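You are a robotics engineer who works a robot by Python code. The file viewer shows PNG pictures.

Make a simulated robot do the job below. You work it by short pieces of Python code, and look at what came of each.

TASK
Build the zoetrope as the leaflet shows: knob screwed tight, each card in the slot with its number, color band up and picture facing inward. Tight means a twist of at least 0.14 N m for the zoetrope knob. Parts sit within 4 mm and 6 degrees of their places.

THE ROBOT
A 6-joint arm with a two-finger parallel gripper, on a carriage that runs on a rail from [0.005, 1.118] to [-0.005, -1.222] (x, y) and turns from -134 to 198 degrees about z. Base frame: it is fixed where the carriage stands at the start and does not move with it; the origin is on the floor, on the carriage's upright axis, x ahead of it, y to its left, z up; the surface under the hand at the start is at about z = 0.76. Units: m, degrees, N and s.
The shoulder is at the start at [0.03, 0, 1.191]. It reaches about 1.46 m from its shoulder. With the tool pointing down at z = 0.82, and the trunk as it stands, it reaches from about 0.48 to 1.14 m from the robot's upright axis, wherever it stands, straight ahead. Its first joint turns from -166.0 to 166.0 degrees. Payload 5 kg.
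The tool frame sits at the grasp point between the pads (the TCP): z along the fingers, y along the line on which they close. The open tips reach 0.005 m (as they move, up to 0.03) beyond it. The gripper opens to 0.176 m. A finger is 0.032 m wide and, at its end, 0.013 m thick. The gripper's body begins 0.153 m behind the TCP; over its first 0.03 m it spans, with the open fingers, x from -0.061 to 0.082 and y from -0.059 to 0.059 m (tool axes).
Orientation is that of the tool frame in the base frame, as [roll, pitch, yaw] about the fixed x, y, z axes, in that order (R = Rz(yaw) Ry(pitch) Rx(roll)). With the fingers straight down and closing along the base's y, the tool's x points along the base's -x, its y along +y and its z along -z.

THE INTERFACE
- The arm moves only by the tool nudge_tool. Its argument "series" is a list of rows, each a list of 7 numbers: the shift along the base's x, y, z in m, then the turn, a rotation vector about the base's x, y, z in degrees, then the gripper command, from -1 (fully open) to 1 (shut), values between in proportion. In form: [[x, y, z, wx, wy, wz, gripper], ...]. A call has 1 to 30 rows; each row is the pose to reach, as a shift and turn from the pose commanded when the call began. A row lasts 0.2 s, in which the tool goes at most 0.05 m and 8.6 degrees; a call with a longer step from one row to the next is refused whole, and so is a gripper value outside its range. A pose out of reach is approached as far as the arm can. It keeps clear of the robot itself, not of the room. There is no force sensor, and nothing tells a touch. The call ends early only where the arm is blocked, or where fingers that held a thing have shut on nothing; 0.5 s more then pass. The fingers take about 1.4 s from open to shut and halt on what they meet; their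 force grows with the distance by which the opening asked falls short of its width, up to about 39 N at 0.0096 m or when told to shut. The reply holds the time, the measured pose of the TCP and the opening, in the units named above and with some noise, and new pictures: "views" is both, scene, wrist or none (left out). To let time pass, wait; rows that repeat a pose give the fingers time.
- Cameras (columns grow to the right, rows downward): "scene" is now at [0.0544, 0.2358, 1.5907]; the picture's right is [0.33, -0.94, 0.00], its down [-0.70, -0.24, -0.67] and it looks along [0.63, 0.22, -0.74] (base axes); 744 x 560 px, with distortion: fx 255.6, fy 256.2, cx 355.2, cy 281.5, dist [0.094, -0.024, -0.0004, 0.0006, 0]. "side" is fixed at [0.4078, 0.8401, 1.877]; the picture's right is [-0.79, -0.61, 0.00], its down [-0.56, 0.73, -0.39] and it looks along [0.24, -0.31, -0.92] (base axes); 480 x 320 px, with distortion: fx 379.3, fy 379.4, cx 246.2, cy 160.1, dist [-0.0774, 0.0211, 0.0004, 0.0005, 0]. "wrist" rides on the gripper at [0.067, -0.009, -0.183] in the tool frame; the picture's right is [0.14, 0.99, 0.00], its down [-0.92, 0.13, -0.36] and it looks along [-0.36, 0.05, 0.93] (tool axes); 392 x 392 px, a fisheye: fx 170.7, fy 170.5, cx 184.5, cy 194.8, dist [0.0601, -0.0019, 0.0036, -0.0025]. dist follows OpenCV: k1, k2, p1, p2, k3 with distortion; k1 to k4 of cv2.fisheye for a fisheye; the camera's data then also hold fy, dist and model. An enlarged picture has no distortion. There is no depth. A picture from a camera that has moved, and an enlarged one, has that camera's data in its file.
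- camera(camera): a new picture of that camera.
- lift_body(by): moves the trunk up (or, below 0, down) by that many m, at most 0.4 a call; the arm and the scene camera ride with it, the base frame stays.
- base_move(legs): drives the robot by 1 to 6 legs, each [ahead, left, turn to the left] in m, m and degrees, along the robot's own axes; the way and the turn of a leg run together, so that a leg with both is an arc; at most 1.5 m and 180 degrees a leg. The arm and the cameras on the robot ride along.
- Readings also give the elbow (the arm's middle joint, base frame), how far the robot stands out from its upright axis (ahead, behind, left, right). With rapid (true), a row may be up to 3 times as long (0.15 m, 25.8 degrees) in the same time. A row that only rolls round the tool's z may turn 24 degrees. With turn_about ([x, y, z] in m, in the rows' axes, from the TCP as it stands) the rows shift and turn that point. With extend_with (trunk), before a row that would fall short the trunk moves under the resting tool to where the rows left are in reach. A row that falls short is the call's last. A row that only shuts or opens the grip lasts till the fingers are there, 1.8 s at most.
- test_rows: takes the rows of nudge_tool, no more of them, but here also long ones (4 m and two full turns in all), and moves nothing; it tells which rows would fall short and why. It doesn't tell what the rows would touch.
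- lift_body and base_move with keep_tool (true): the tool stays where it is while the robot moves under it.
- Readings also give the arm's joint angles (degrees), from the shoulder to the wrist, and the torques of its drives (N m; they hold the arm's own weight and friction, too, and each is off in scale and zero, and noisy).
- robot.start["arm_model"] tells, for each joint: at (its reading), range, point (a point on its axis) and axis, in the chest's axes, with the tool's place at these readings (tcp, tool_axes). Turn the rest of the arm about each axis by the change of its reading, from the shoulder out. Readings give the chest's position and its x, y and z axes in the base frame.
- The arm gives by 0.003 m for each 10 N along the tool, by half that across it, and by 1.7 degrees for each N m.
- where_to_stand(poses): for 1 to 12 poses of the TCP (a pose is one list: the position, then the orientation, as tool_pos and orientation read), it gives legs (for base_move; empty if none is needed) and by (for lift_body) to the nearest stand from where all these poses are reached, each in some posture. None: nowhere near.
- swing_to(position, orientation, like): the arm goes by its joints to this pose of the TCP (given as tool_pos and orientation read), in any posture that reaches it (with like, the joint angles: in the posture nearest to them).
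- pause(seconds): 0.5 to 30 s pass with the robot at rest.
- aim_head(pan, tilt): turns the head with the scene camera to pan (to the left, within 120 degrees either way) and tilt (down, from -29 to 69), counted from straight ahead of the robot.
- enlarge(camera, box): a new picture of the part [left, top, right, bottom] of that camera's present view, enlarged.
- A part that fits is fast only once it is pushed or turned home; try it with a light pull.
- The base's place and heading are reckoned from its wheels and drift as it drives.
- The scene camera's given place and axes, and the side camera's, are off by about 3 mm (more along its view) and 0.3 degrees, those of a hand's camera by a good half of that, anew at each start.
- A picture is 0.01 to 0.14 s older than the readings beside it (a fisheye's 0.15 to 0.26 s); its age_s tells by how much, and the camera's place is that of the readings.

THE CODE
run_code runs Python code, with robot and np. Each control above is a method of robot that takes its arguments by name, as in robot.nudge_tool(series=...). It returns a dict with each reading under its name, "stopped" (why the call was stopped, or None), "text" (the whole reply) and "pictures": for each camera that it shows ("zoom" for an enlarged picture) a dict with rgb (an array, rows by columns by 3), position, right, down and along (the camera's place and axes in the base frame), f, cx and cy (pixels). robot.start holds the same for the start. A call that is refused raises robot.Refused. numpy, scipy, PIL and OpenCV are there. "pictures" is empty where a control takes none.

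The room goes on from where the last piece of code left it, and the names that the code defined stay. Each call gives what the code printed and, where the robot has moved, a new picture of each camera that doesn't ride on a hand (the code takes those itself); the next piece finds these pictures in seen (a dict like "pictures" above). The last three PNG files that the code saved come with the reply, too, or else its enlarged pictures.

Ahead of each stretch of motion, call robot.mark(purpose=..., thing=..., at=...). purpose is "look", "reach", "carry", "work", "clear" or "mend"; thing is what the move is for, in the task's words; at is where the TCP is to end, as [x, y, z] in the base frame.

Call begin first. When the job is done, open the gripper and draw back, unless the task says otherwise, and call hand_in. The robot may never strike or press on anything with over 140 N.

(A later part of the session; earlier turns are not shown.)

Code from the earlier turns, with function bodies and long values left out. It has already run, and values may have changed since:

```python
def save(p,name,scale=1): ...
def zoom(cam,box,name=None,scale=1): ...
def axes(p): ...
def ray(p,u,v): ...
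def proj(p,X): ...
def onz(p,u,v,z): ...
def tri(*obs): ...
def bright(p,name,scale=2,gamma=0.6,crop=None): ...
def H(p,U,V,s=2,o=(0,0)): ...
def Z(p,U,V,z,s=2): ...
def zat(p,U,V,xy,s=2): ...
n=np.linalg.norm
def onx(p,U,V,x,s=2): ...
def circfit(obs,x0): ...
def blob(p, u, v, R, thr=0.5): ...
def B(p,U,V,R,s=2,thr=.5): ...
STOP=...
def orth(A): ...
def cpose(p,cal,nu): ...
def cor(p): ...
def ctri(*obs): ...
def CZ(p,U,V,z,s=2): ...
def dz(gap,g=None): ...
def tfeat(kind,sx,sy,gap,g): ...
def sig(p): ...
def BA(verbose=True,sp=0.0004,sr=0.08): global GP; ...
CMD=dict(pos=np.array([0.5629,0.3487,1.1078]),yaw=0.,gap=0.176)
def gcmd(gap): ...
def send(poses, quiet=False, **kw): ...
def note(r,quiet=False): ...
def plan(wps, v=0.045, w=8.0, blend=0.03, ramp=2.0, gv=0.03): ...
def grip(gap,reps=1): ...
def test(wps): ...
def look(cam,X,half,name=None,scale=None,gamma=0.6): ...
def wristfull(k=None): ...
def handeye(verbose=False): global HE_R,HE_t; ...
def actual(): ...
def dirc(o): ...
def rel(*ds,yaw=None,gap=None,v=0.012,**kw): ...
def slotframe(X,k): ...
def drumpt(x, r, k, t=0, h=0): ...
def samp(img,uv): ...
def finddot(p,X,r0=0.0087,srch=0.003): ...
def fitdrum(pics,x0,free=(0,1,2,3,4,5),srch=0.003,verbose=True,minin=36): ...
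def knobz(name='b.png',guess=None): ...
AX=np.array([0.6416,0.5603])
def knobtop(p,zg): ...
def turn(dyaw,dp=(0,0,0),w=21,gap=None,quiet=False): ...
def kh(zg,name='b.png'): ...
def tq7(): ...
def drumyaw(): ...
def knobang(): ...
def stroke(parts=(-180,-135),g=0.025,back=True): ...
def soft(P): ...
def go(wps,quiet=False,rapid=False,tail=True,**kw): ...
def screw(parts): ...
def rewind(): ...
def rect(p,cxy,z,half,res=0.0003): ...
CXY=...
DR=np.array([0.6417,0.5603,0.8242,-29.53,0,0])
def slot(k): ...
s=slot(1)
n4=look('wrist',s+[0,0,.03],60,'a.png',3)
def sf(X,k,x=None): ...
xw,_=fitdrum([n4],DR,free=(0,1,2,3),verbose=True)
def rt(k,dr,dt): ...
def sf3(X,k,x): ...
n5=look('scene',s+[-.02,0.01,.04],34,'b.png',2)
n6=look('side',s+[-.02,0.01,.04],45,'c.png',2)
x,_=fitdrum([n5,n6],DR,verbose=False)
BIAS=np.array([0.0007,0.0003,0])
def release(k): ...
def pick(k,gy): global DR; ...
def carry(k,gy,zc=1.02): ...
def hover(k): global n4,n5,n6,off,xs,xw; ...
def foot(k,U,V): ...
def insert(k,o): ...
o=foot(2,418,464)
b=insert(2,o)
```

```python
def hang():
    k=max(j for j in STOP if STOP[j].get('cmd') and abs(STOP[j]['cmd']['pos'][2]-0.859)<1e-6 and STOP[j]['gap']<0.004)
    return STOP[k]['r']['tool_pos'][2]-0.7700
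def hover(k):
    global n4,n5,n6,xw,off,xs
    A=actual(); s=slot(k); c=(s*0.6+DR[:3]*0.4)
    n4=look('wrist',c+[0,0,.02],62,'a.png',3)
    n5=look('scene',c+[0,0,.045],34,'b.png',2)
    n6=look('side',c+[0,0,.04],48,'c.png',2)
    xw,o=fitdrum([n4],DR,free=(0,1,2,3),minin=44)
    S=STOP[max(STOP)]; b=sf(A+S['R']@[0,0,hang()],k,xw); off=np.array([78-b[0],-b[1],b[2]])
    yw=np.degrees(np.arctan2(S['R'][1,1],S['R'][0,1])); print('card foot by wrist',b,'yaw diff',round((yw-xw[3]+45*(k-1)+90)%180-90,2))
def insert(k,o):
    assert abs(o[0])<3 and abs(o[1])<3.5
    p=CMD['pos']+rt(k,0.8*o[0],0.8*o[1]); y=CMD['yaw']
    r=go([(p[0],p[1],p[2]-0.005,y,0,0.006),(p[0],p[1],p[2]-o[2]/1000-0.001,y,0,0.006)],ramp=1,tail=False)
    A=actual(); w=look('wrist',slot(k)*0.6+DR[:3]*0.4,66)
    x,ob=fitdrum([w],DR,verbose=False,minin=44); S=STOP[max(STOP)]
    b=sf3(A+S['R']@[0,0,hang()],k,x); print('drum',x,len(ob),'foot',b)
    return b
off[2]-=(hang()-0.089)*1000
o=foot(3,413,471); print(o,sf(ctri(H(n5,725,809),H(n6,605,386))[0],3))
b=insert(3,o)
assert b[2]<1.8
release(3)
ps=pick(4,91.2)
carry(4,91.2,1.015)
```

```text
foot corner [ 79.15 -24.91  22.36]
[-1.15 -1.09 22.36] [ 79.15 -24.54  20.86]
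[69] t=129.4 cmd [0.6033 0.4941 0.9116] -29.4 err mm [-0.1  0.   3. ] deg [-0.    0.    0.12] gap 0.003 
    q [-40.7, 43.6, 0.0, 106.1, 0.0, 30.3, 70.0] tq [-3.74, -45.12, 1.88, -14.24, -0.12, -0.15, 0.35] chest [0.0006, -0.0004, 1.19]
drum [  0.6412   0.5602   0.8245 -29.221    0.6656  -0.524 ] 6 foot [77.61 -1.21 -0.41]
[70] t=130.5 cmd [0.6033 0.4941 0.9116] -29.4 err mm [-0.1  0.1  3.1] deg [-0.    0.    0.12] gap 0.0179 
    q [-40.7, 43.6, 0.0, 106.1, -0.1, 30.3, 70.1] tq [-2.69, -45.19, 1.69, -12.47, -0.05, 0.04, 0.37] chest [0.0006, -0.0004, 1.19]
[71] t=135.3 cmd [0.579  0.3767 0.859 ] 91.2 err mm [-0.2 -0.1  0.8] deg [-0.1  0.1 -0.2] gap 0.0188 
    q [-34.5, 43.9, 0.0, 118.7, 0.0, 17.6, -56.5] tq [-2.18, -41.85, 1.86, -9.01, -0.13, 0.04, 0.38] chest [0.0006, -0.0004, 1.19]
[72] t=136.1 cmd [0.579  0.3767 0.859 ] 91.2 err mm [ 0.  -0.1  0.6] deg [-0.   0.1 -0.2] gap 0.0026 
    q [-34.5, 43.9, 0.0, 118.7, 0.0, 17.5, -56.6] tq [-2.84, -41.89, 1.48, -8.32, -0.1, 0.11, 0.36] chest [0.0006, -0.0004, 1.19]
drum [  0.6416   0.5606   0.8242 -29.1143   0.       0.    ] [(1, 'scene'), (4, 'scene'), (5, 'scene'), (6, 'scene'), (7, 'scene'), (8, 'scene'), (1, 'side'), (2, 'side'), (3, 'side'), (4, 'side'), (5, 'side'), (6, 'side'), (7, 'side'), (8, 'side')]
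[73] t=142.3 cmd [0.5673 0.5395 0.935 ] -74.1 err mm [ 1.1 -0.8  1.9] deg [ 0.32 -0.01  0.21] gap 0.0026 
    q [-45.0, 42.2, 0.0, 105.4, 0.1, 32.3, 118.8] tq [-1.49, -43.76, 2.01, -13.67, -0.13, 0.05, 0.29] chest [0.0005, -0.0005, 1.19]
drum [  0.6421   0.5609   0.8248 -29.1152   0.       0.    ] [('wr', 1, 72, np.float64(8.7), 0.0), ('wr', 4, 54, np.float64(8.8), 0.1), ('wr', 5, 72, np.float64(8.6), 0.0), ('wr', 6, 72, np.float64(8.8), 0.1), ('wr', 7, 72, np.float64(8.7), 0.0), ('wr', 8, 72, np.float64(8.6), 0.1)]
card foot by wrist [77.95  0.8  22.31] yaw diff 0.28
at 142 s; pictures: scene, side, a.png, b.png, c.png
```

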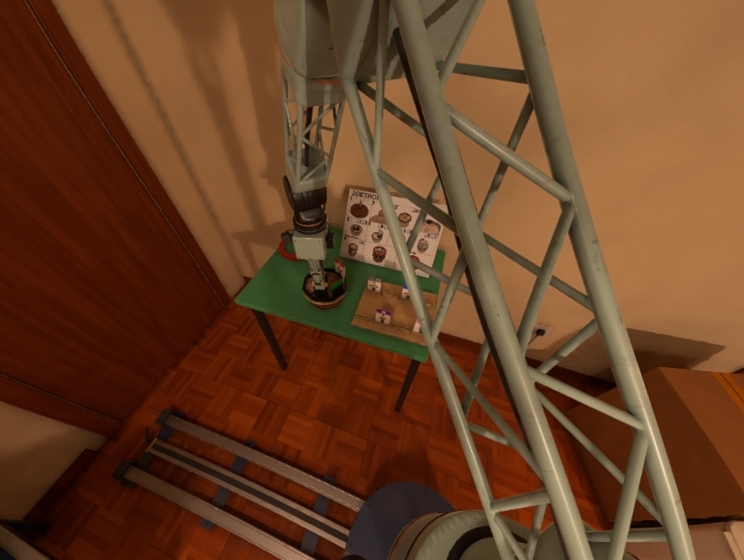

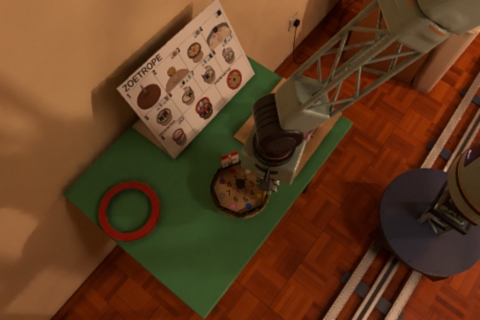

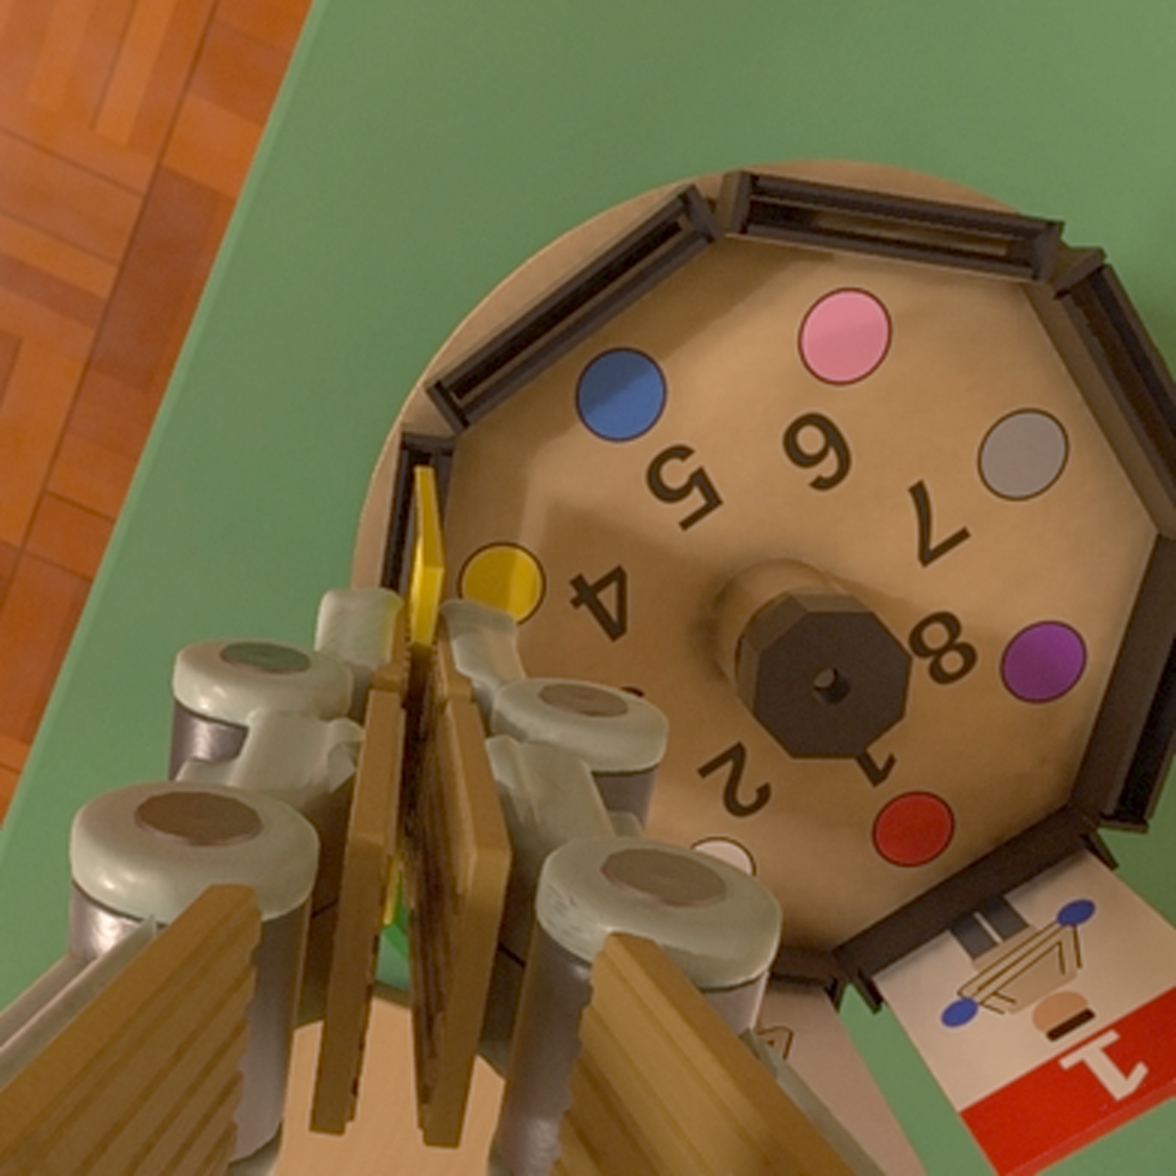

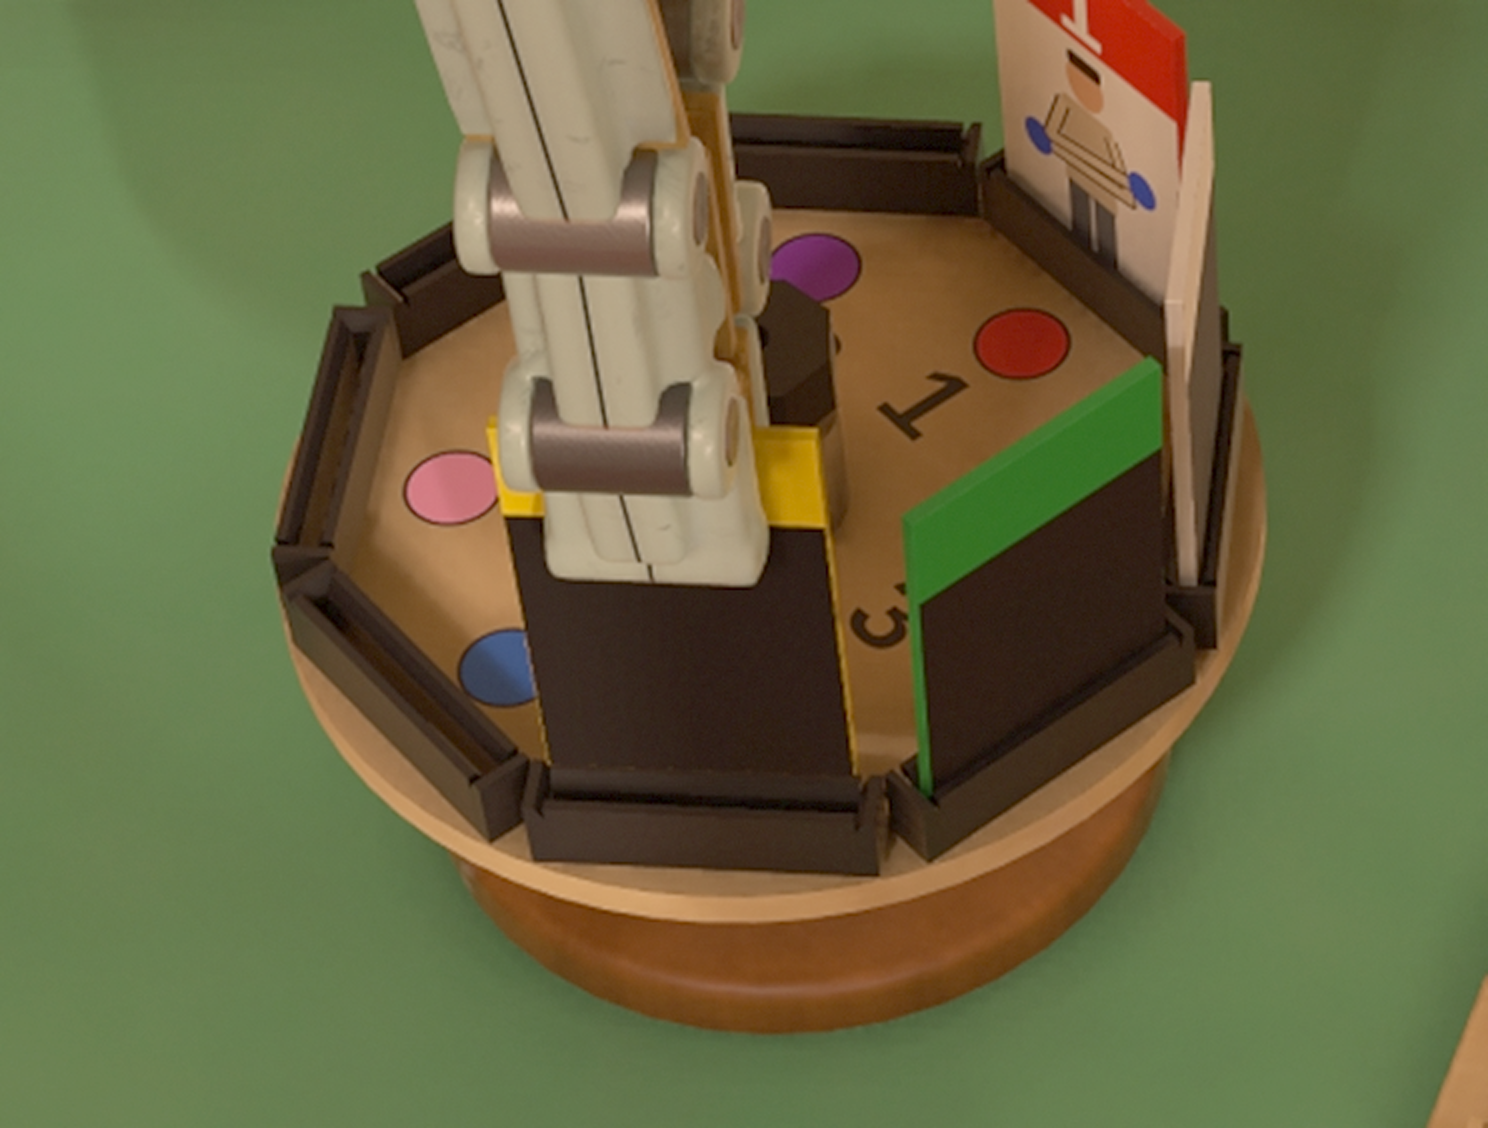

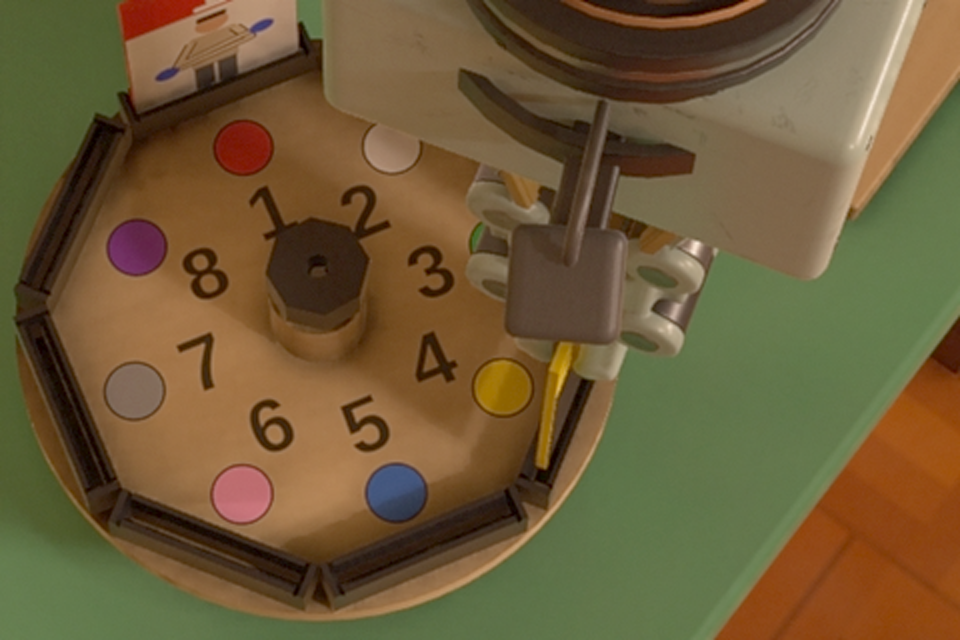

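```python
o=foot(4,423,467); print(o)
b=insert(4,o)
assert b[2]<1.8
release(4)
ps=pick(5,-88.8)
carry(5,-88.8,1.017)
```

```text
foot corner [ 78.38 -24.89  22.31]
[-0.38 -1.11 22.31]
[74] t=143.6 cmd [0.5674 0.5405 0.9117] -74.1 err mm [-0.5  0.9  2.5] deg [0.19 0.06 0.21] gap 0.0026 
    q [-45.2, 43.9, 0.0, 105.5, 0.1, 30.6, 119.0] tq [-3.92, -45.32, 2.0, -13.27, -0.07, 0.01, 0.28] chest [0.0006, -0.0004, 1.19]
drum [  0.6415   0.5611   0.8248 -29.439    0.1207  -0.0278] 6 foot [77.92 -0.64 -0.44]
[75] t=145.2 cmd [0.5674 0.5405 0.9117] -74.1 err mm [-0.6  0.9  2.1] deg [ 0.22 -0.04  0.21] gap 0.0181 
    q [-45.2, 43.9, 0.0, 105.5, 0.1, 30.5, 119.0] tq [-2.83, -45.12, 2.06, -13.03, -0.03, 0.14, 0.28] chest [0.0006, -0.0004, 1.19]
[76] t=148.7 cmd [0.722  0.2396 0.859 ] -88.8 err mm [-2.  -0.4 -0.4] deg [-0.   0.1 -0. ] gap 0.0185 
    q [-19.1, 46.5, 0.0, 109.9, -0.2, 23.8, 108.1] tq [-1.76, -44.66, 1.7, -10.71, -0.13, 0.2, 0.41] chest [0.0006, -0.0004, 1.19]
[77] t=149.7 cmd [0.722  0.2396 0.859 ] -88.8 err mm [-1.6 -0.6 -0.6] deg [-0.2 -0.1  0.1] gap 0.0029 
    q [-19.1, 46.4, 0.0, 110.1, -0.3, 23.4, 108.3] tq [-3.82, -45.19, 1.94, -9.43, -0.02, 0.37, 0.27] chest [0.0006, -0.0004, 1.19]
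drum [  0.6415   0.5607   0.8243 -29.3022   0.       0.    ] [(1, 'scene'), (5, 'scene'), (6, 'scene'), (7, 'scene'), (8, 'scene'), (1, 'side'), (2, 'side'), (3, 'side'), (4, 'side'), (5, 'side'), (6, 'side'), (7, 'side'), (8, 'side')]
[78] t=155.5 cmd [0.5742 0.5991 0.935 ] 60.7 err mm [-0.6 -0.   0.3] deg [-0.05 -0.09 -0.2 ] gap 0.0029 
    q [-47.8, 45.0, 0.0, 98.1, 0.0, 36.9, -12.8] tq [-2.06, -46.35, 1.7, -15.43, -0.04, 0.08, 0.26] chest [0.0005, -0.0005, 1.19]
drum [  0.6414   0.5605   0.8237 -29.3847   0.       0.    ] [('wr', 1, 72, np.float64(8.7), 0.1), ('wr', 2, 72, np.float64(8.8), 0.1), ('wr', 3, 72, np.float64(8.6), 0.1), ('wr', 4, 72, np.float64(8.8), 0.1), ('wr', 5, 63, np.float64(8.4), 0.2), ('wr', 7, 72, np.float64(8.6), 0.0), ('wr', 8, 72, np.float64(8.5), 0.1)]
card foot by wrist [78.52  0.59 22.93] yaw diff -0.07
at 156 s; pictures: scene, side, a.png, b.png, c.png
```

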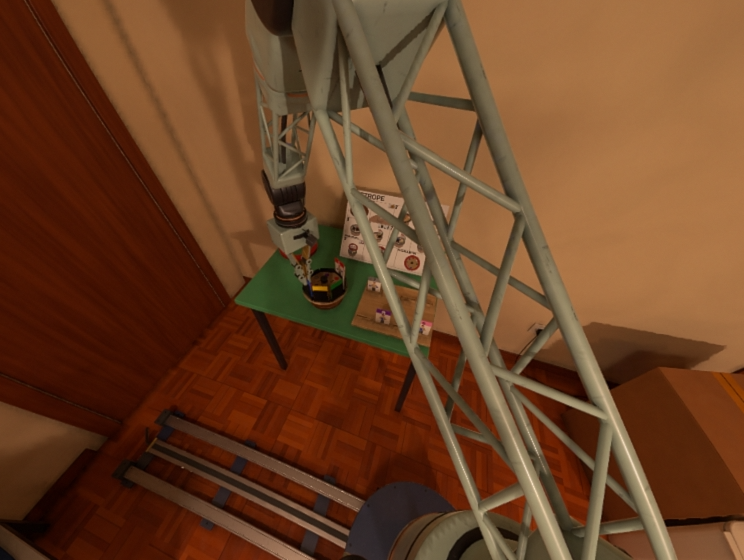

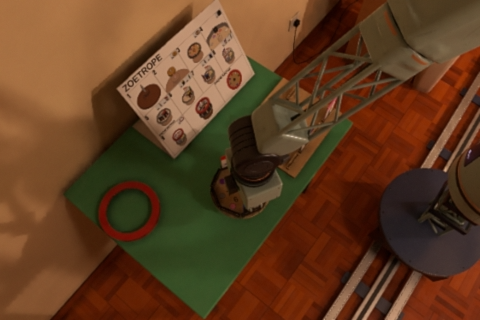

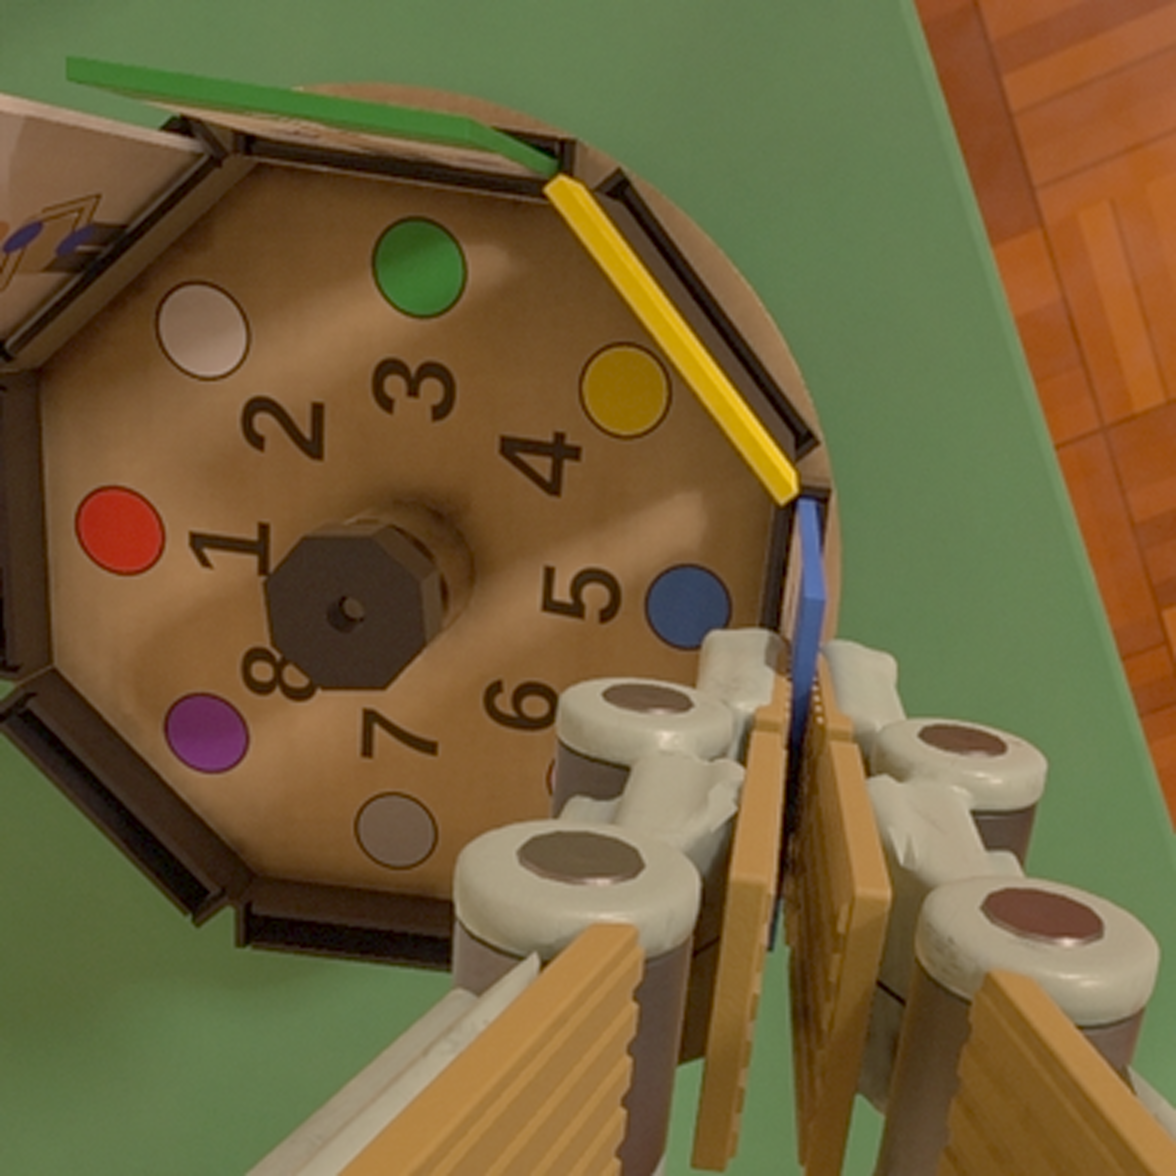

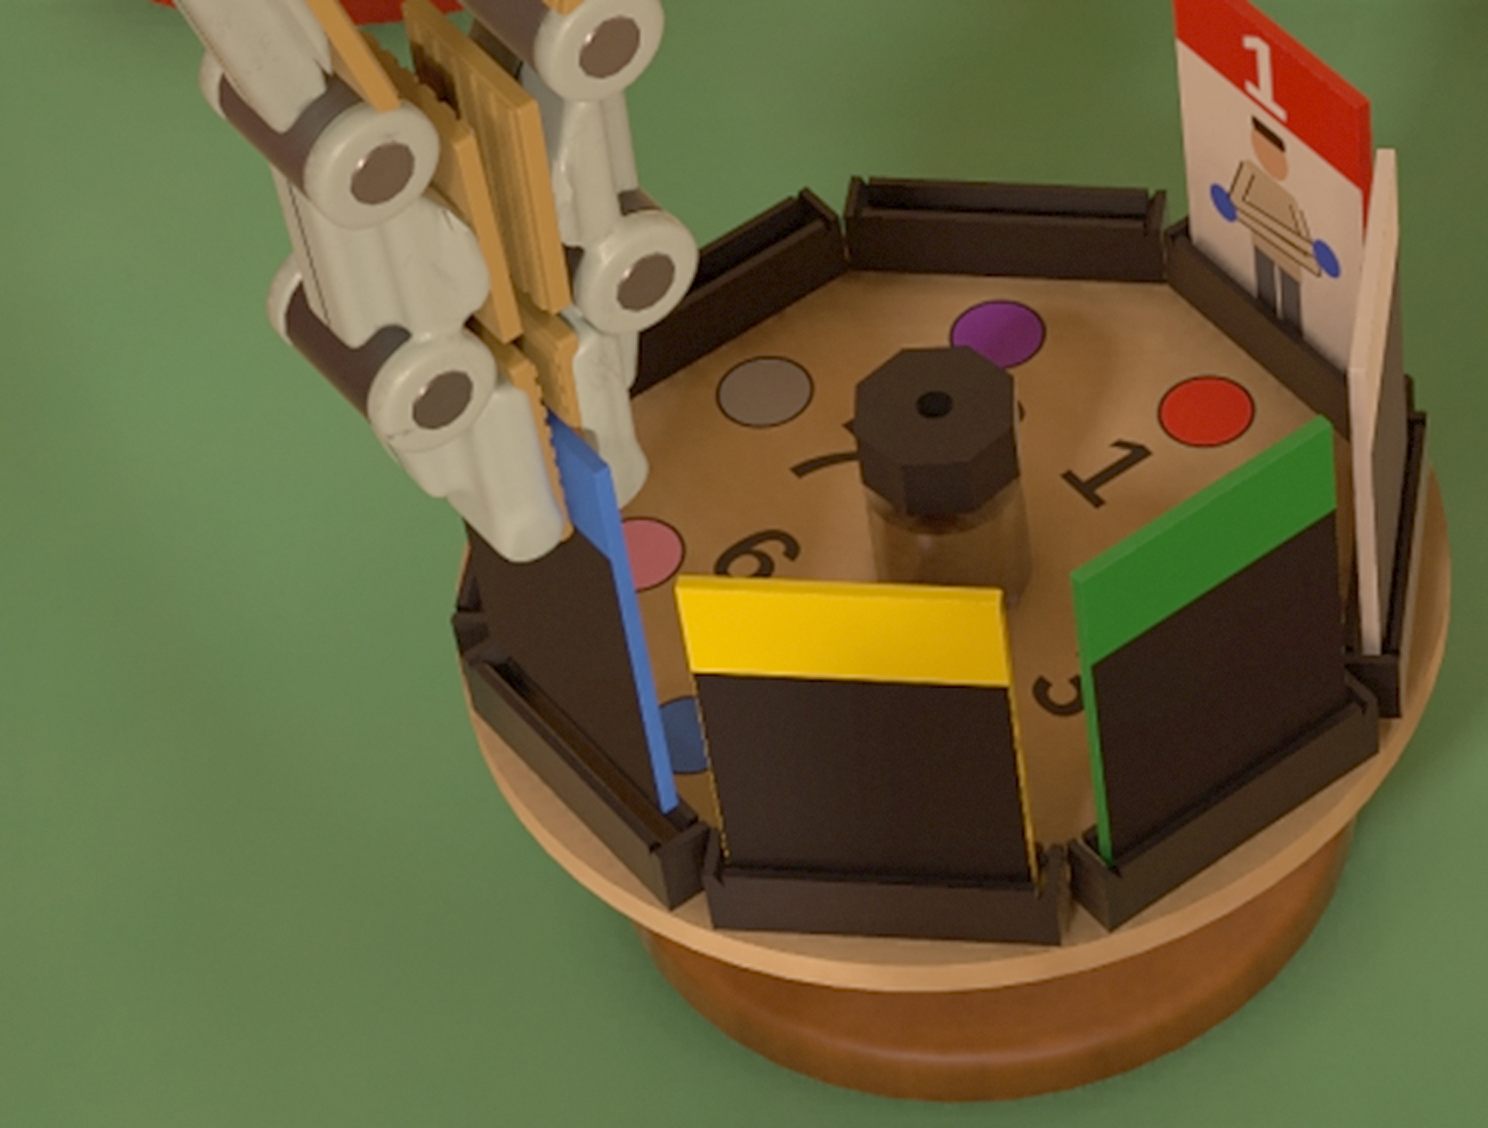

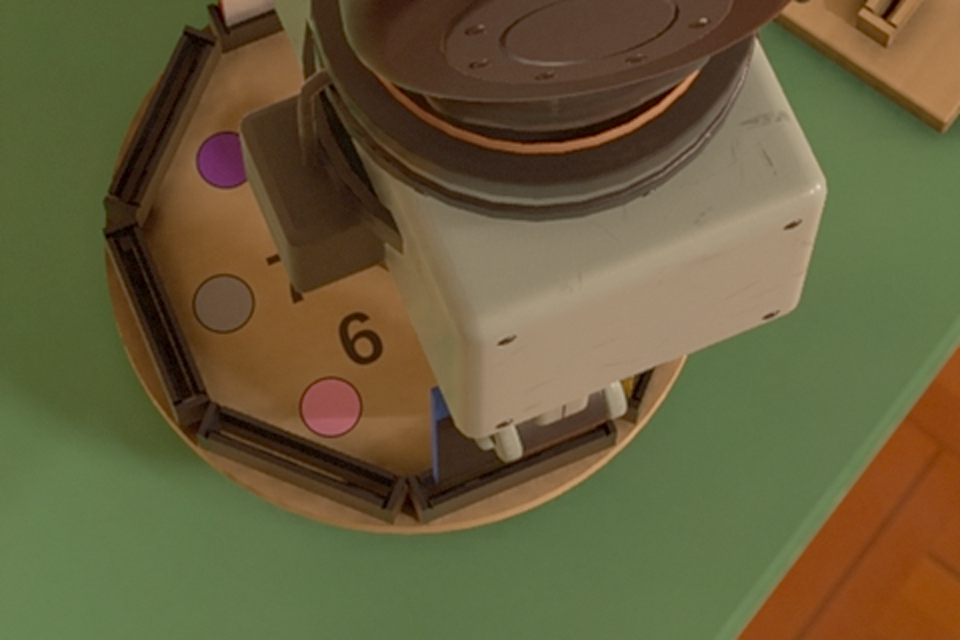

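```python
o=foot(5,808,499); print(o,sf(ctri(H(n5,670,809),H(n4,808,499,3))[0],5))
b=insert(5,o)
assert b[2]<1.8
t=test([(*CMD['pos'][:2],0.975,CMD['yaw']),(*CXY[6],0.955,91.2),(*CXY[6],0.859,91.2),(*CXY[6],1.0,91.2),(*slot(6)[:2],1.017,195.7),(*slot(6)[:2],0.912,195.7)]); print(t)
assert 'every row' in t
release(5)
ps=pick(6,91.2)
carry(6,91.2,1.017)
```

```text
foot corner [78.77 28.39 22.93]
[-0.77 -2.39 22.93] [78.7  28.64 23.17]
[79] t=157.0 cmd [0.5756 0.6005 0.9111] 60.7 err mm [-0.6 -0.8  1.2] deg [ 0.09 -0.05 -0.2 ] gap 0.0029 
    q [-47.8, 46.6, 0.0, 98.2, 0.0, 35.2, -12.7] tq [-3.46, -47.21, 1.85, -14.07, -0.03, 0.19, 0.4] chest [0.0006, -0.0004, 1.19]
drum [  0.6426   0.5601   0.8248 -29.6873  -0.1564  -0.4862] 7 foot [78.06 -1.19  0.79]
every row is in reach
[80] t=158.2 cmd [0.5756 0.6005 0.9111] 60.7 err mm [-0.3 -0.6  0.9] deg [ 0.09 -0.05 -0.2 ] gap 0.0181 
    q [-47.8, 46.7, 0.0, 98.1, -0.1, 35.2, -12.7] tq [-2.47, -47.5, 1.84, -14.54, -0.1, 0.15, 0.33] chest [0.0006, -0.0004, 1.19]
[81] t=162.5 cmd [0.5836 0.1664 0.859 ] 91.2 err mm [ 0.  -0.4 -0.2] deg [0.1 0.2 0.1] gap 0.0189 
    q [-16.6, 41.3, 0.0, 129.9, 0.7, 9.0, -75.3] tq [-2.23, -37.37, 1.39, -5.39, -0.05, 0.11, 0.26] chest [0.0005, -0.0005, 1.19]
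[82] t=163.2 cmd [0.5836 0.1664 0.859 ] 91.2 err mm [ 0.1 -0.4 -0.4] deg [0.1 0.1 0.1] gap 0.0028 
    q [-16.6, 41.3, 0.0, 130.0, 0.8, 8.9, -75.4] tq [-3.28, -38.03, 1.69, -5.16, -0.11, 0.1, 0.34] chest [0.0006, -0.0004, 1.19]
drum [  0.6417   0.5603   0.8243 -29.4501   0.       0.    ] [(1, 'scene'), (6, 'scene'), (7, 'scene'), (8, 'scene'), (1, 'side'), (2, 'side'), (3, 'side'), (4, 'side'), (6, 'side'), (7, 'side'), (8, 'side')]
[83] t=168.1 cmd [0.6215 0.6357 0.935 ] 195.5 err mm [-0.3 -0.1  0. ] deg [-0.07 -0.12  0.15] gap 0.0028 
    q [-47.1, 48.7, 0.0, 89.0, -0.2, 42.3, -148.3] tq [-2.74, -50.28, 1.55, -16.42, -0.12, 0.05, 0.39] chest [0.0005, -0.0004, 1.19]
drum [  0.6416   0.5611   0.825  -29.5321   0.       0.    ] [('wr', 1, 72, np.float64(8.7), 0.0), ('wr', 2, 72, np.float64(8.8), 0.1), ('wr', 3, 72, np.float64(8.6), 0.1), ('wr', 6, 52, np.float64(8.8), 0.1), ('wr', 7, 72, np.float64(8.7), 0.0), ('wr', 8, 72, np.float64(8.6), 0.1)]
card foot by wrist [77.58  0.57 22.05] yaw diff 0.09
at 168 s; pictures: scene, side, a.png, b.png, c.png
```

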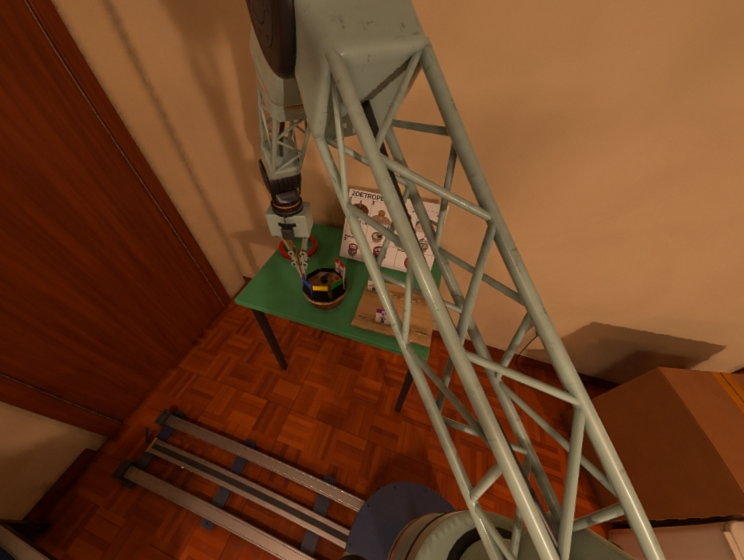

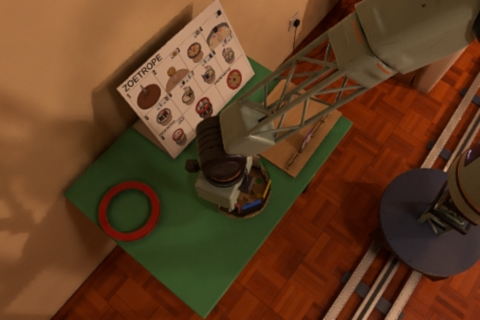

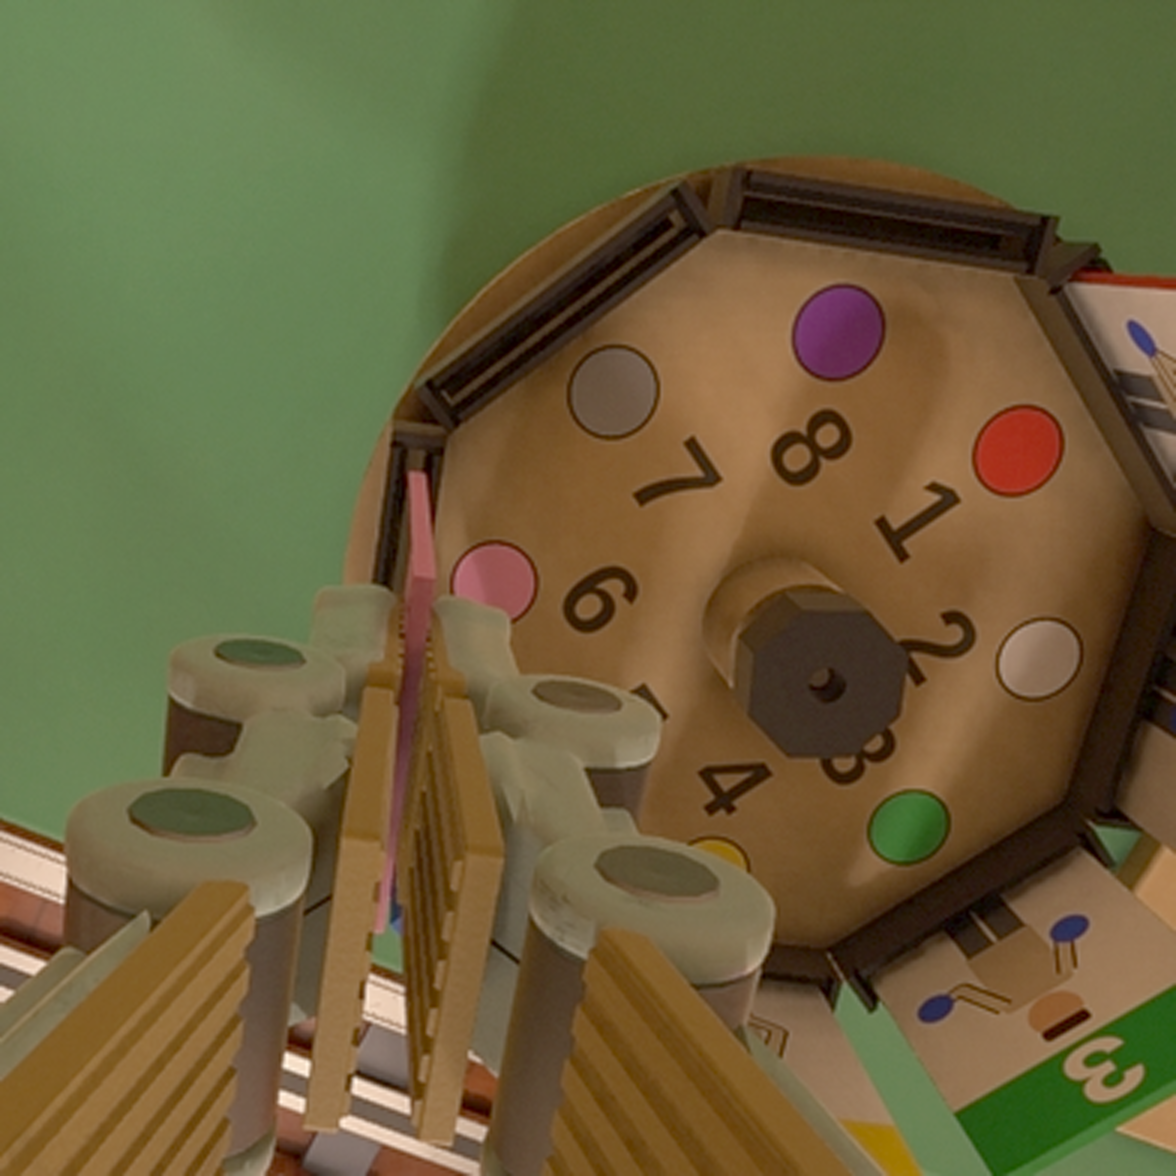

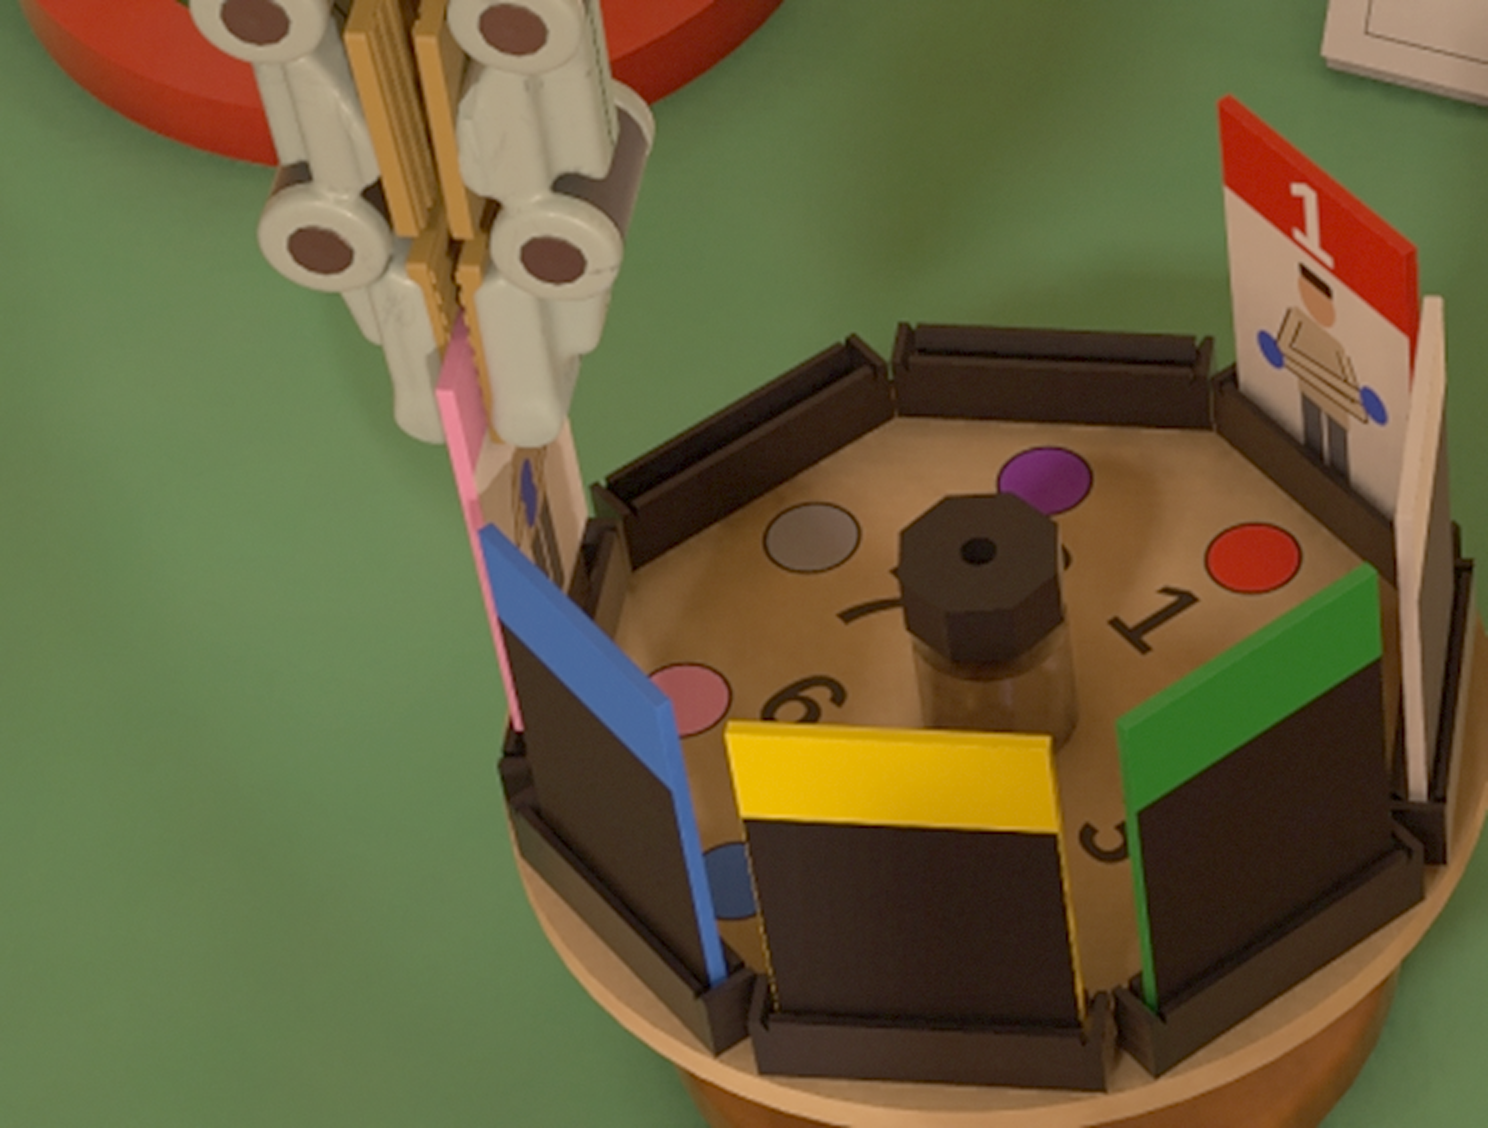

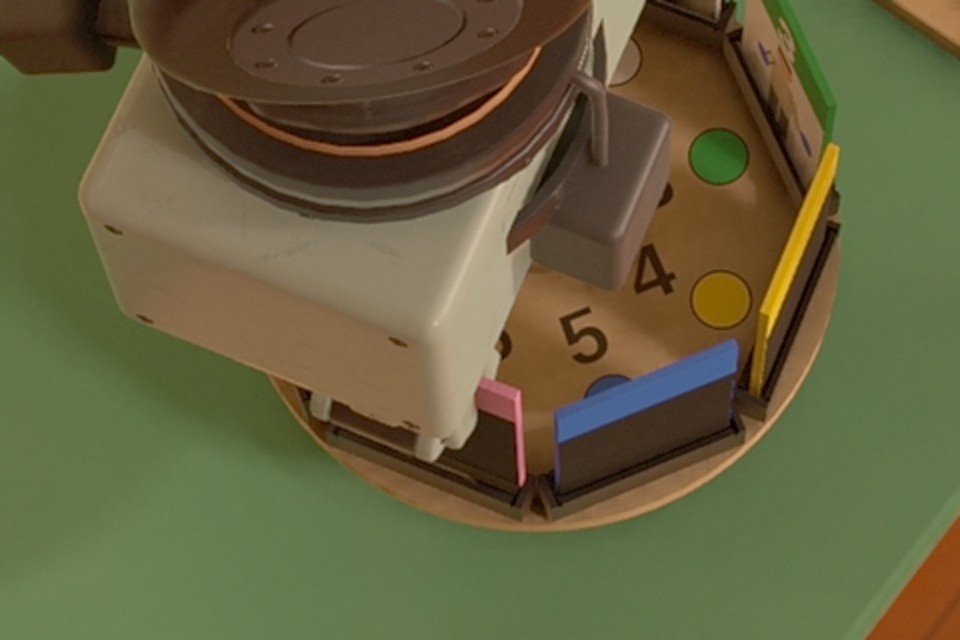

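```python
o=foot(6,416,473); print(o)
b=insert(6,o)
assert b[2]<1.8
release(6)
for k in (7,8): CXY[k]=(CXY[k][0],CXY[k][1]+0.0007)
ps=pick(7,91.2)
carry(7,91.2,1.02)
```

```text
foot corner [ 77.79 -23.49  22.05]
[ 0.21 -2.51 22.05]
[84] t=169.5 cmd [0.6234 0.6364 0.912 ] 195.5 err mm [-2.2 -0.  -0. ] deg [ 0.05 -0.19  0.15] gap 0.0028 
    q [-47.1, 50.2, 0.0, 89.1, -0.2, 40.6, -148.3] tq [-3.23, -49.8, 1.79, -15.83, -0.11, 0.24, 0.33] chest [0.0005, -0.0005, 1.19]
drum [  0.6426   0.5607   0.8249 -29.2181  -0.1376  -0.3209] 6 foot [77.9  -1.26 -0.56]
[85] t=170.9 cmd [0.6234 0.6364 0.912 ] 195.5 err mm [-2.   0.1 -0.1] deg [-0.1  -0.03  0.05] gap 0.018 
    q [-47.1, 50.2, 0.0, 89.0, -0.2, 40.8, -148.4] tq [-2.85, -51.32, 1.68, -15.63, -0.09, 0.04, 0.36] chest [0.0006, -0.0004, 1.19]
[86] t=175.4 cmd [0.7193 0.3804 0.859 ] 91.2 err mm [1.2 1.  0.6] deg [-0.   0.2  0.1] gap 0.0189 
    q [-28.8, 49.2, 0.0, 101.8, 0.3, 29.1, -62.7] tq [-2.94, -48.79, 1.61, -12.33, -0.11, 0.08, 0.34] chest [0.0007, -0.0003, 1.19]
[87] t=176.1 cmd [0.7193 0.3804 0.859 ] 91.2 err mm [1.  0.9 0.8] deg [-0.   0.2  0.1] gap 0.0028 
    q [-28.8, 49.2, 0.0, 101.8, 0.3, 29.1, -62.7] tq [-2.43, -47.65, 1.7, -12.85, -0.03, 0.12, 0.26] chest [0.0006, -0.0004, 1.19]
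drum [  0.6418   0.5604   0.8244 -29.1255   0.       0.    ] [(1, 'scene'), (6, 'scene'), (7, 'scene'), (8, 'scene'), (1, 'side'), (2, 'side'), (3, 'side'), (4, 'side'), (7, 'side'), (8, 'side')]
[88] t=179.9 cmd [0.6804 0.6288 0.935 ] 150.9 err mm [-1.4  0.5  0. ] deg [ 0.01  0.22 -0.17] gap 0.0028 
    q [-44.0, 51.3, 0.0, 82.6, 0.3, 46.2, -107.0] tq [-2.78, -53.31, 1.8, -17.47, -0.09, 0.17, 0.36] chest [0.0007, -0.0003, 1.19]
drum [  0.6412   0.5594   0.8223 -29.1524   0.       0.    ] [('wr', 1, 72, np.float64(8.7), 0.0), ('wr', 2, 72, np.float64(8.7), 0.0), ('wr', 3, 72, np.float64(8.5), 0.0), ('wr', 4, 72, np.float64(8.7), 0.1), ('wr', 7, 55, np.float64(8.6), 0.1), ('wr', 8, 72, np.float64(8.5), 0.0)]
card foot by wrist [77.92  1.14 22.38] yaw diff 0.06
at 180 s; pictures: scene, side, a.png, b.png, c.png
```

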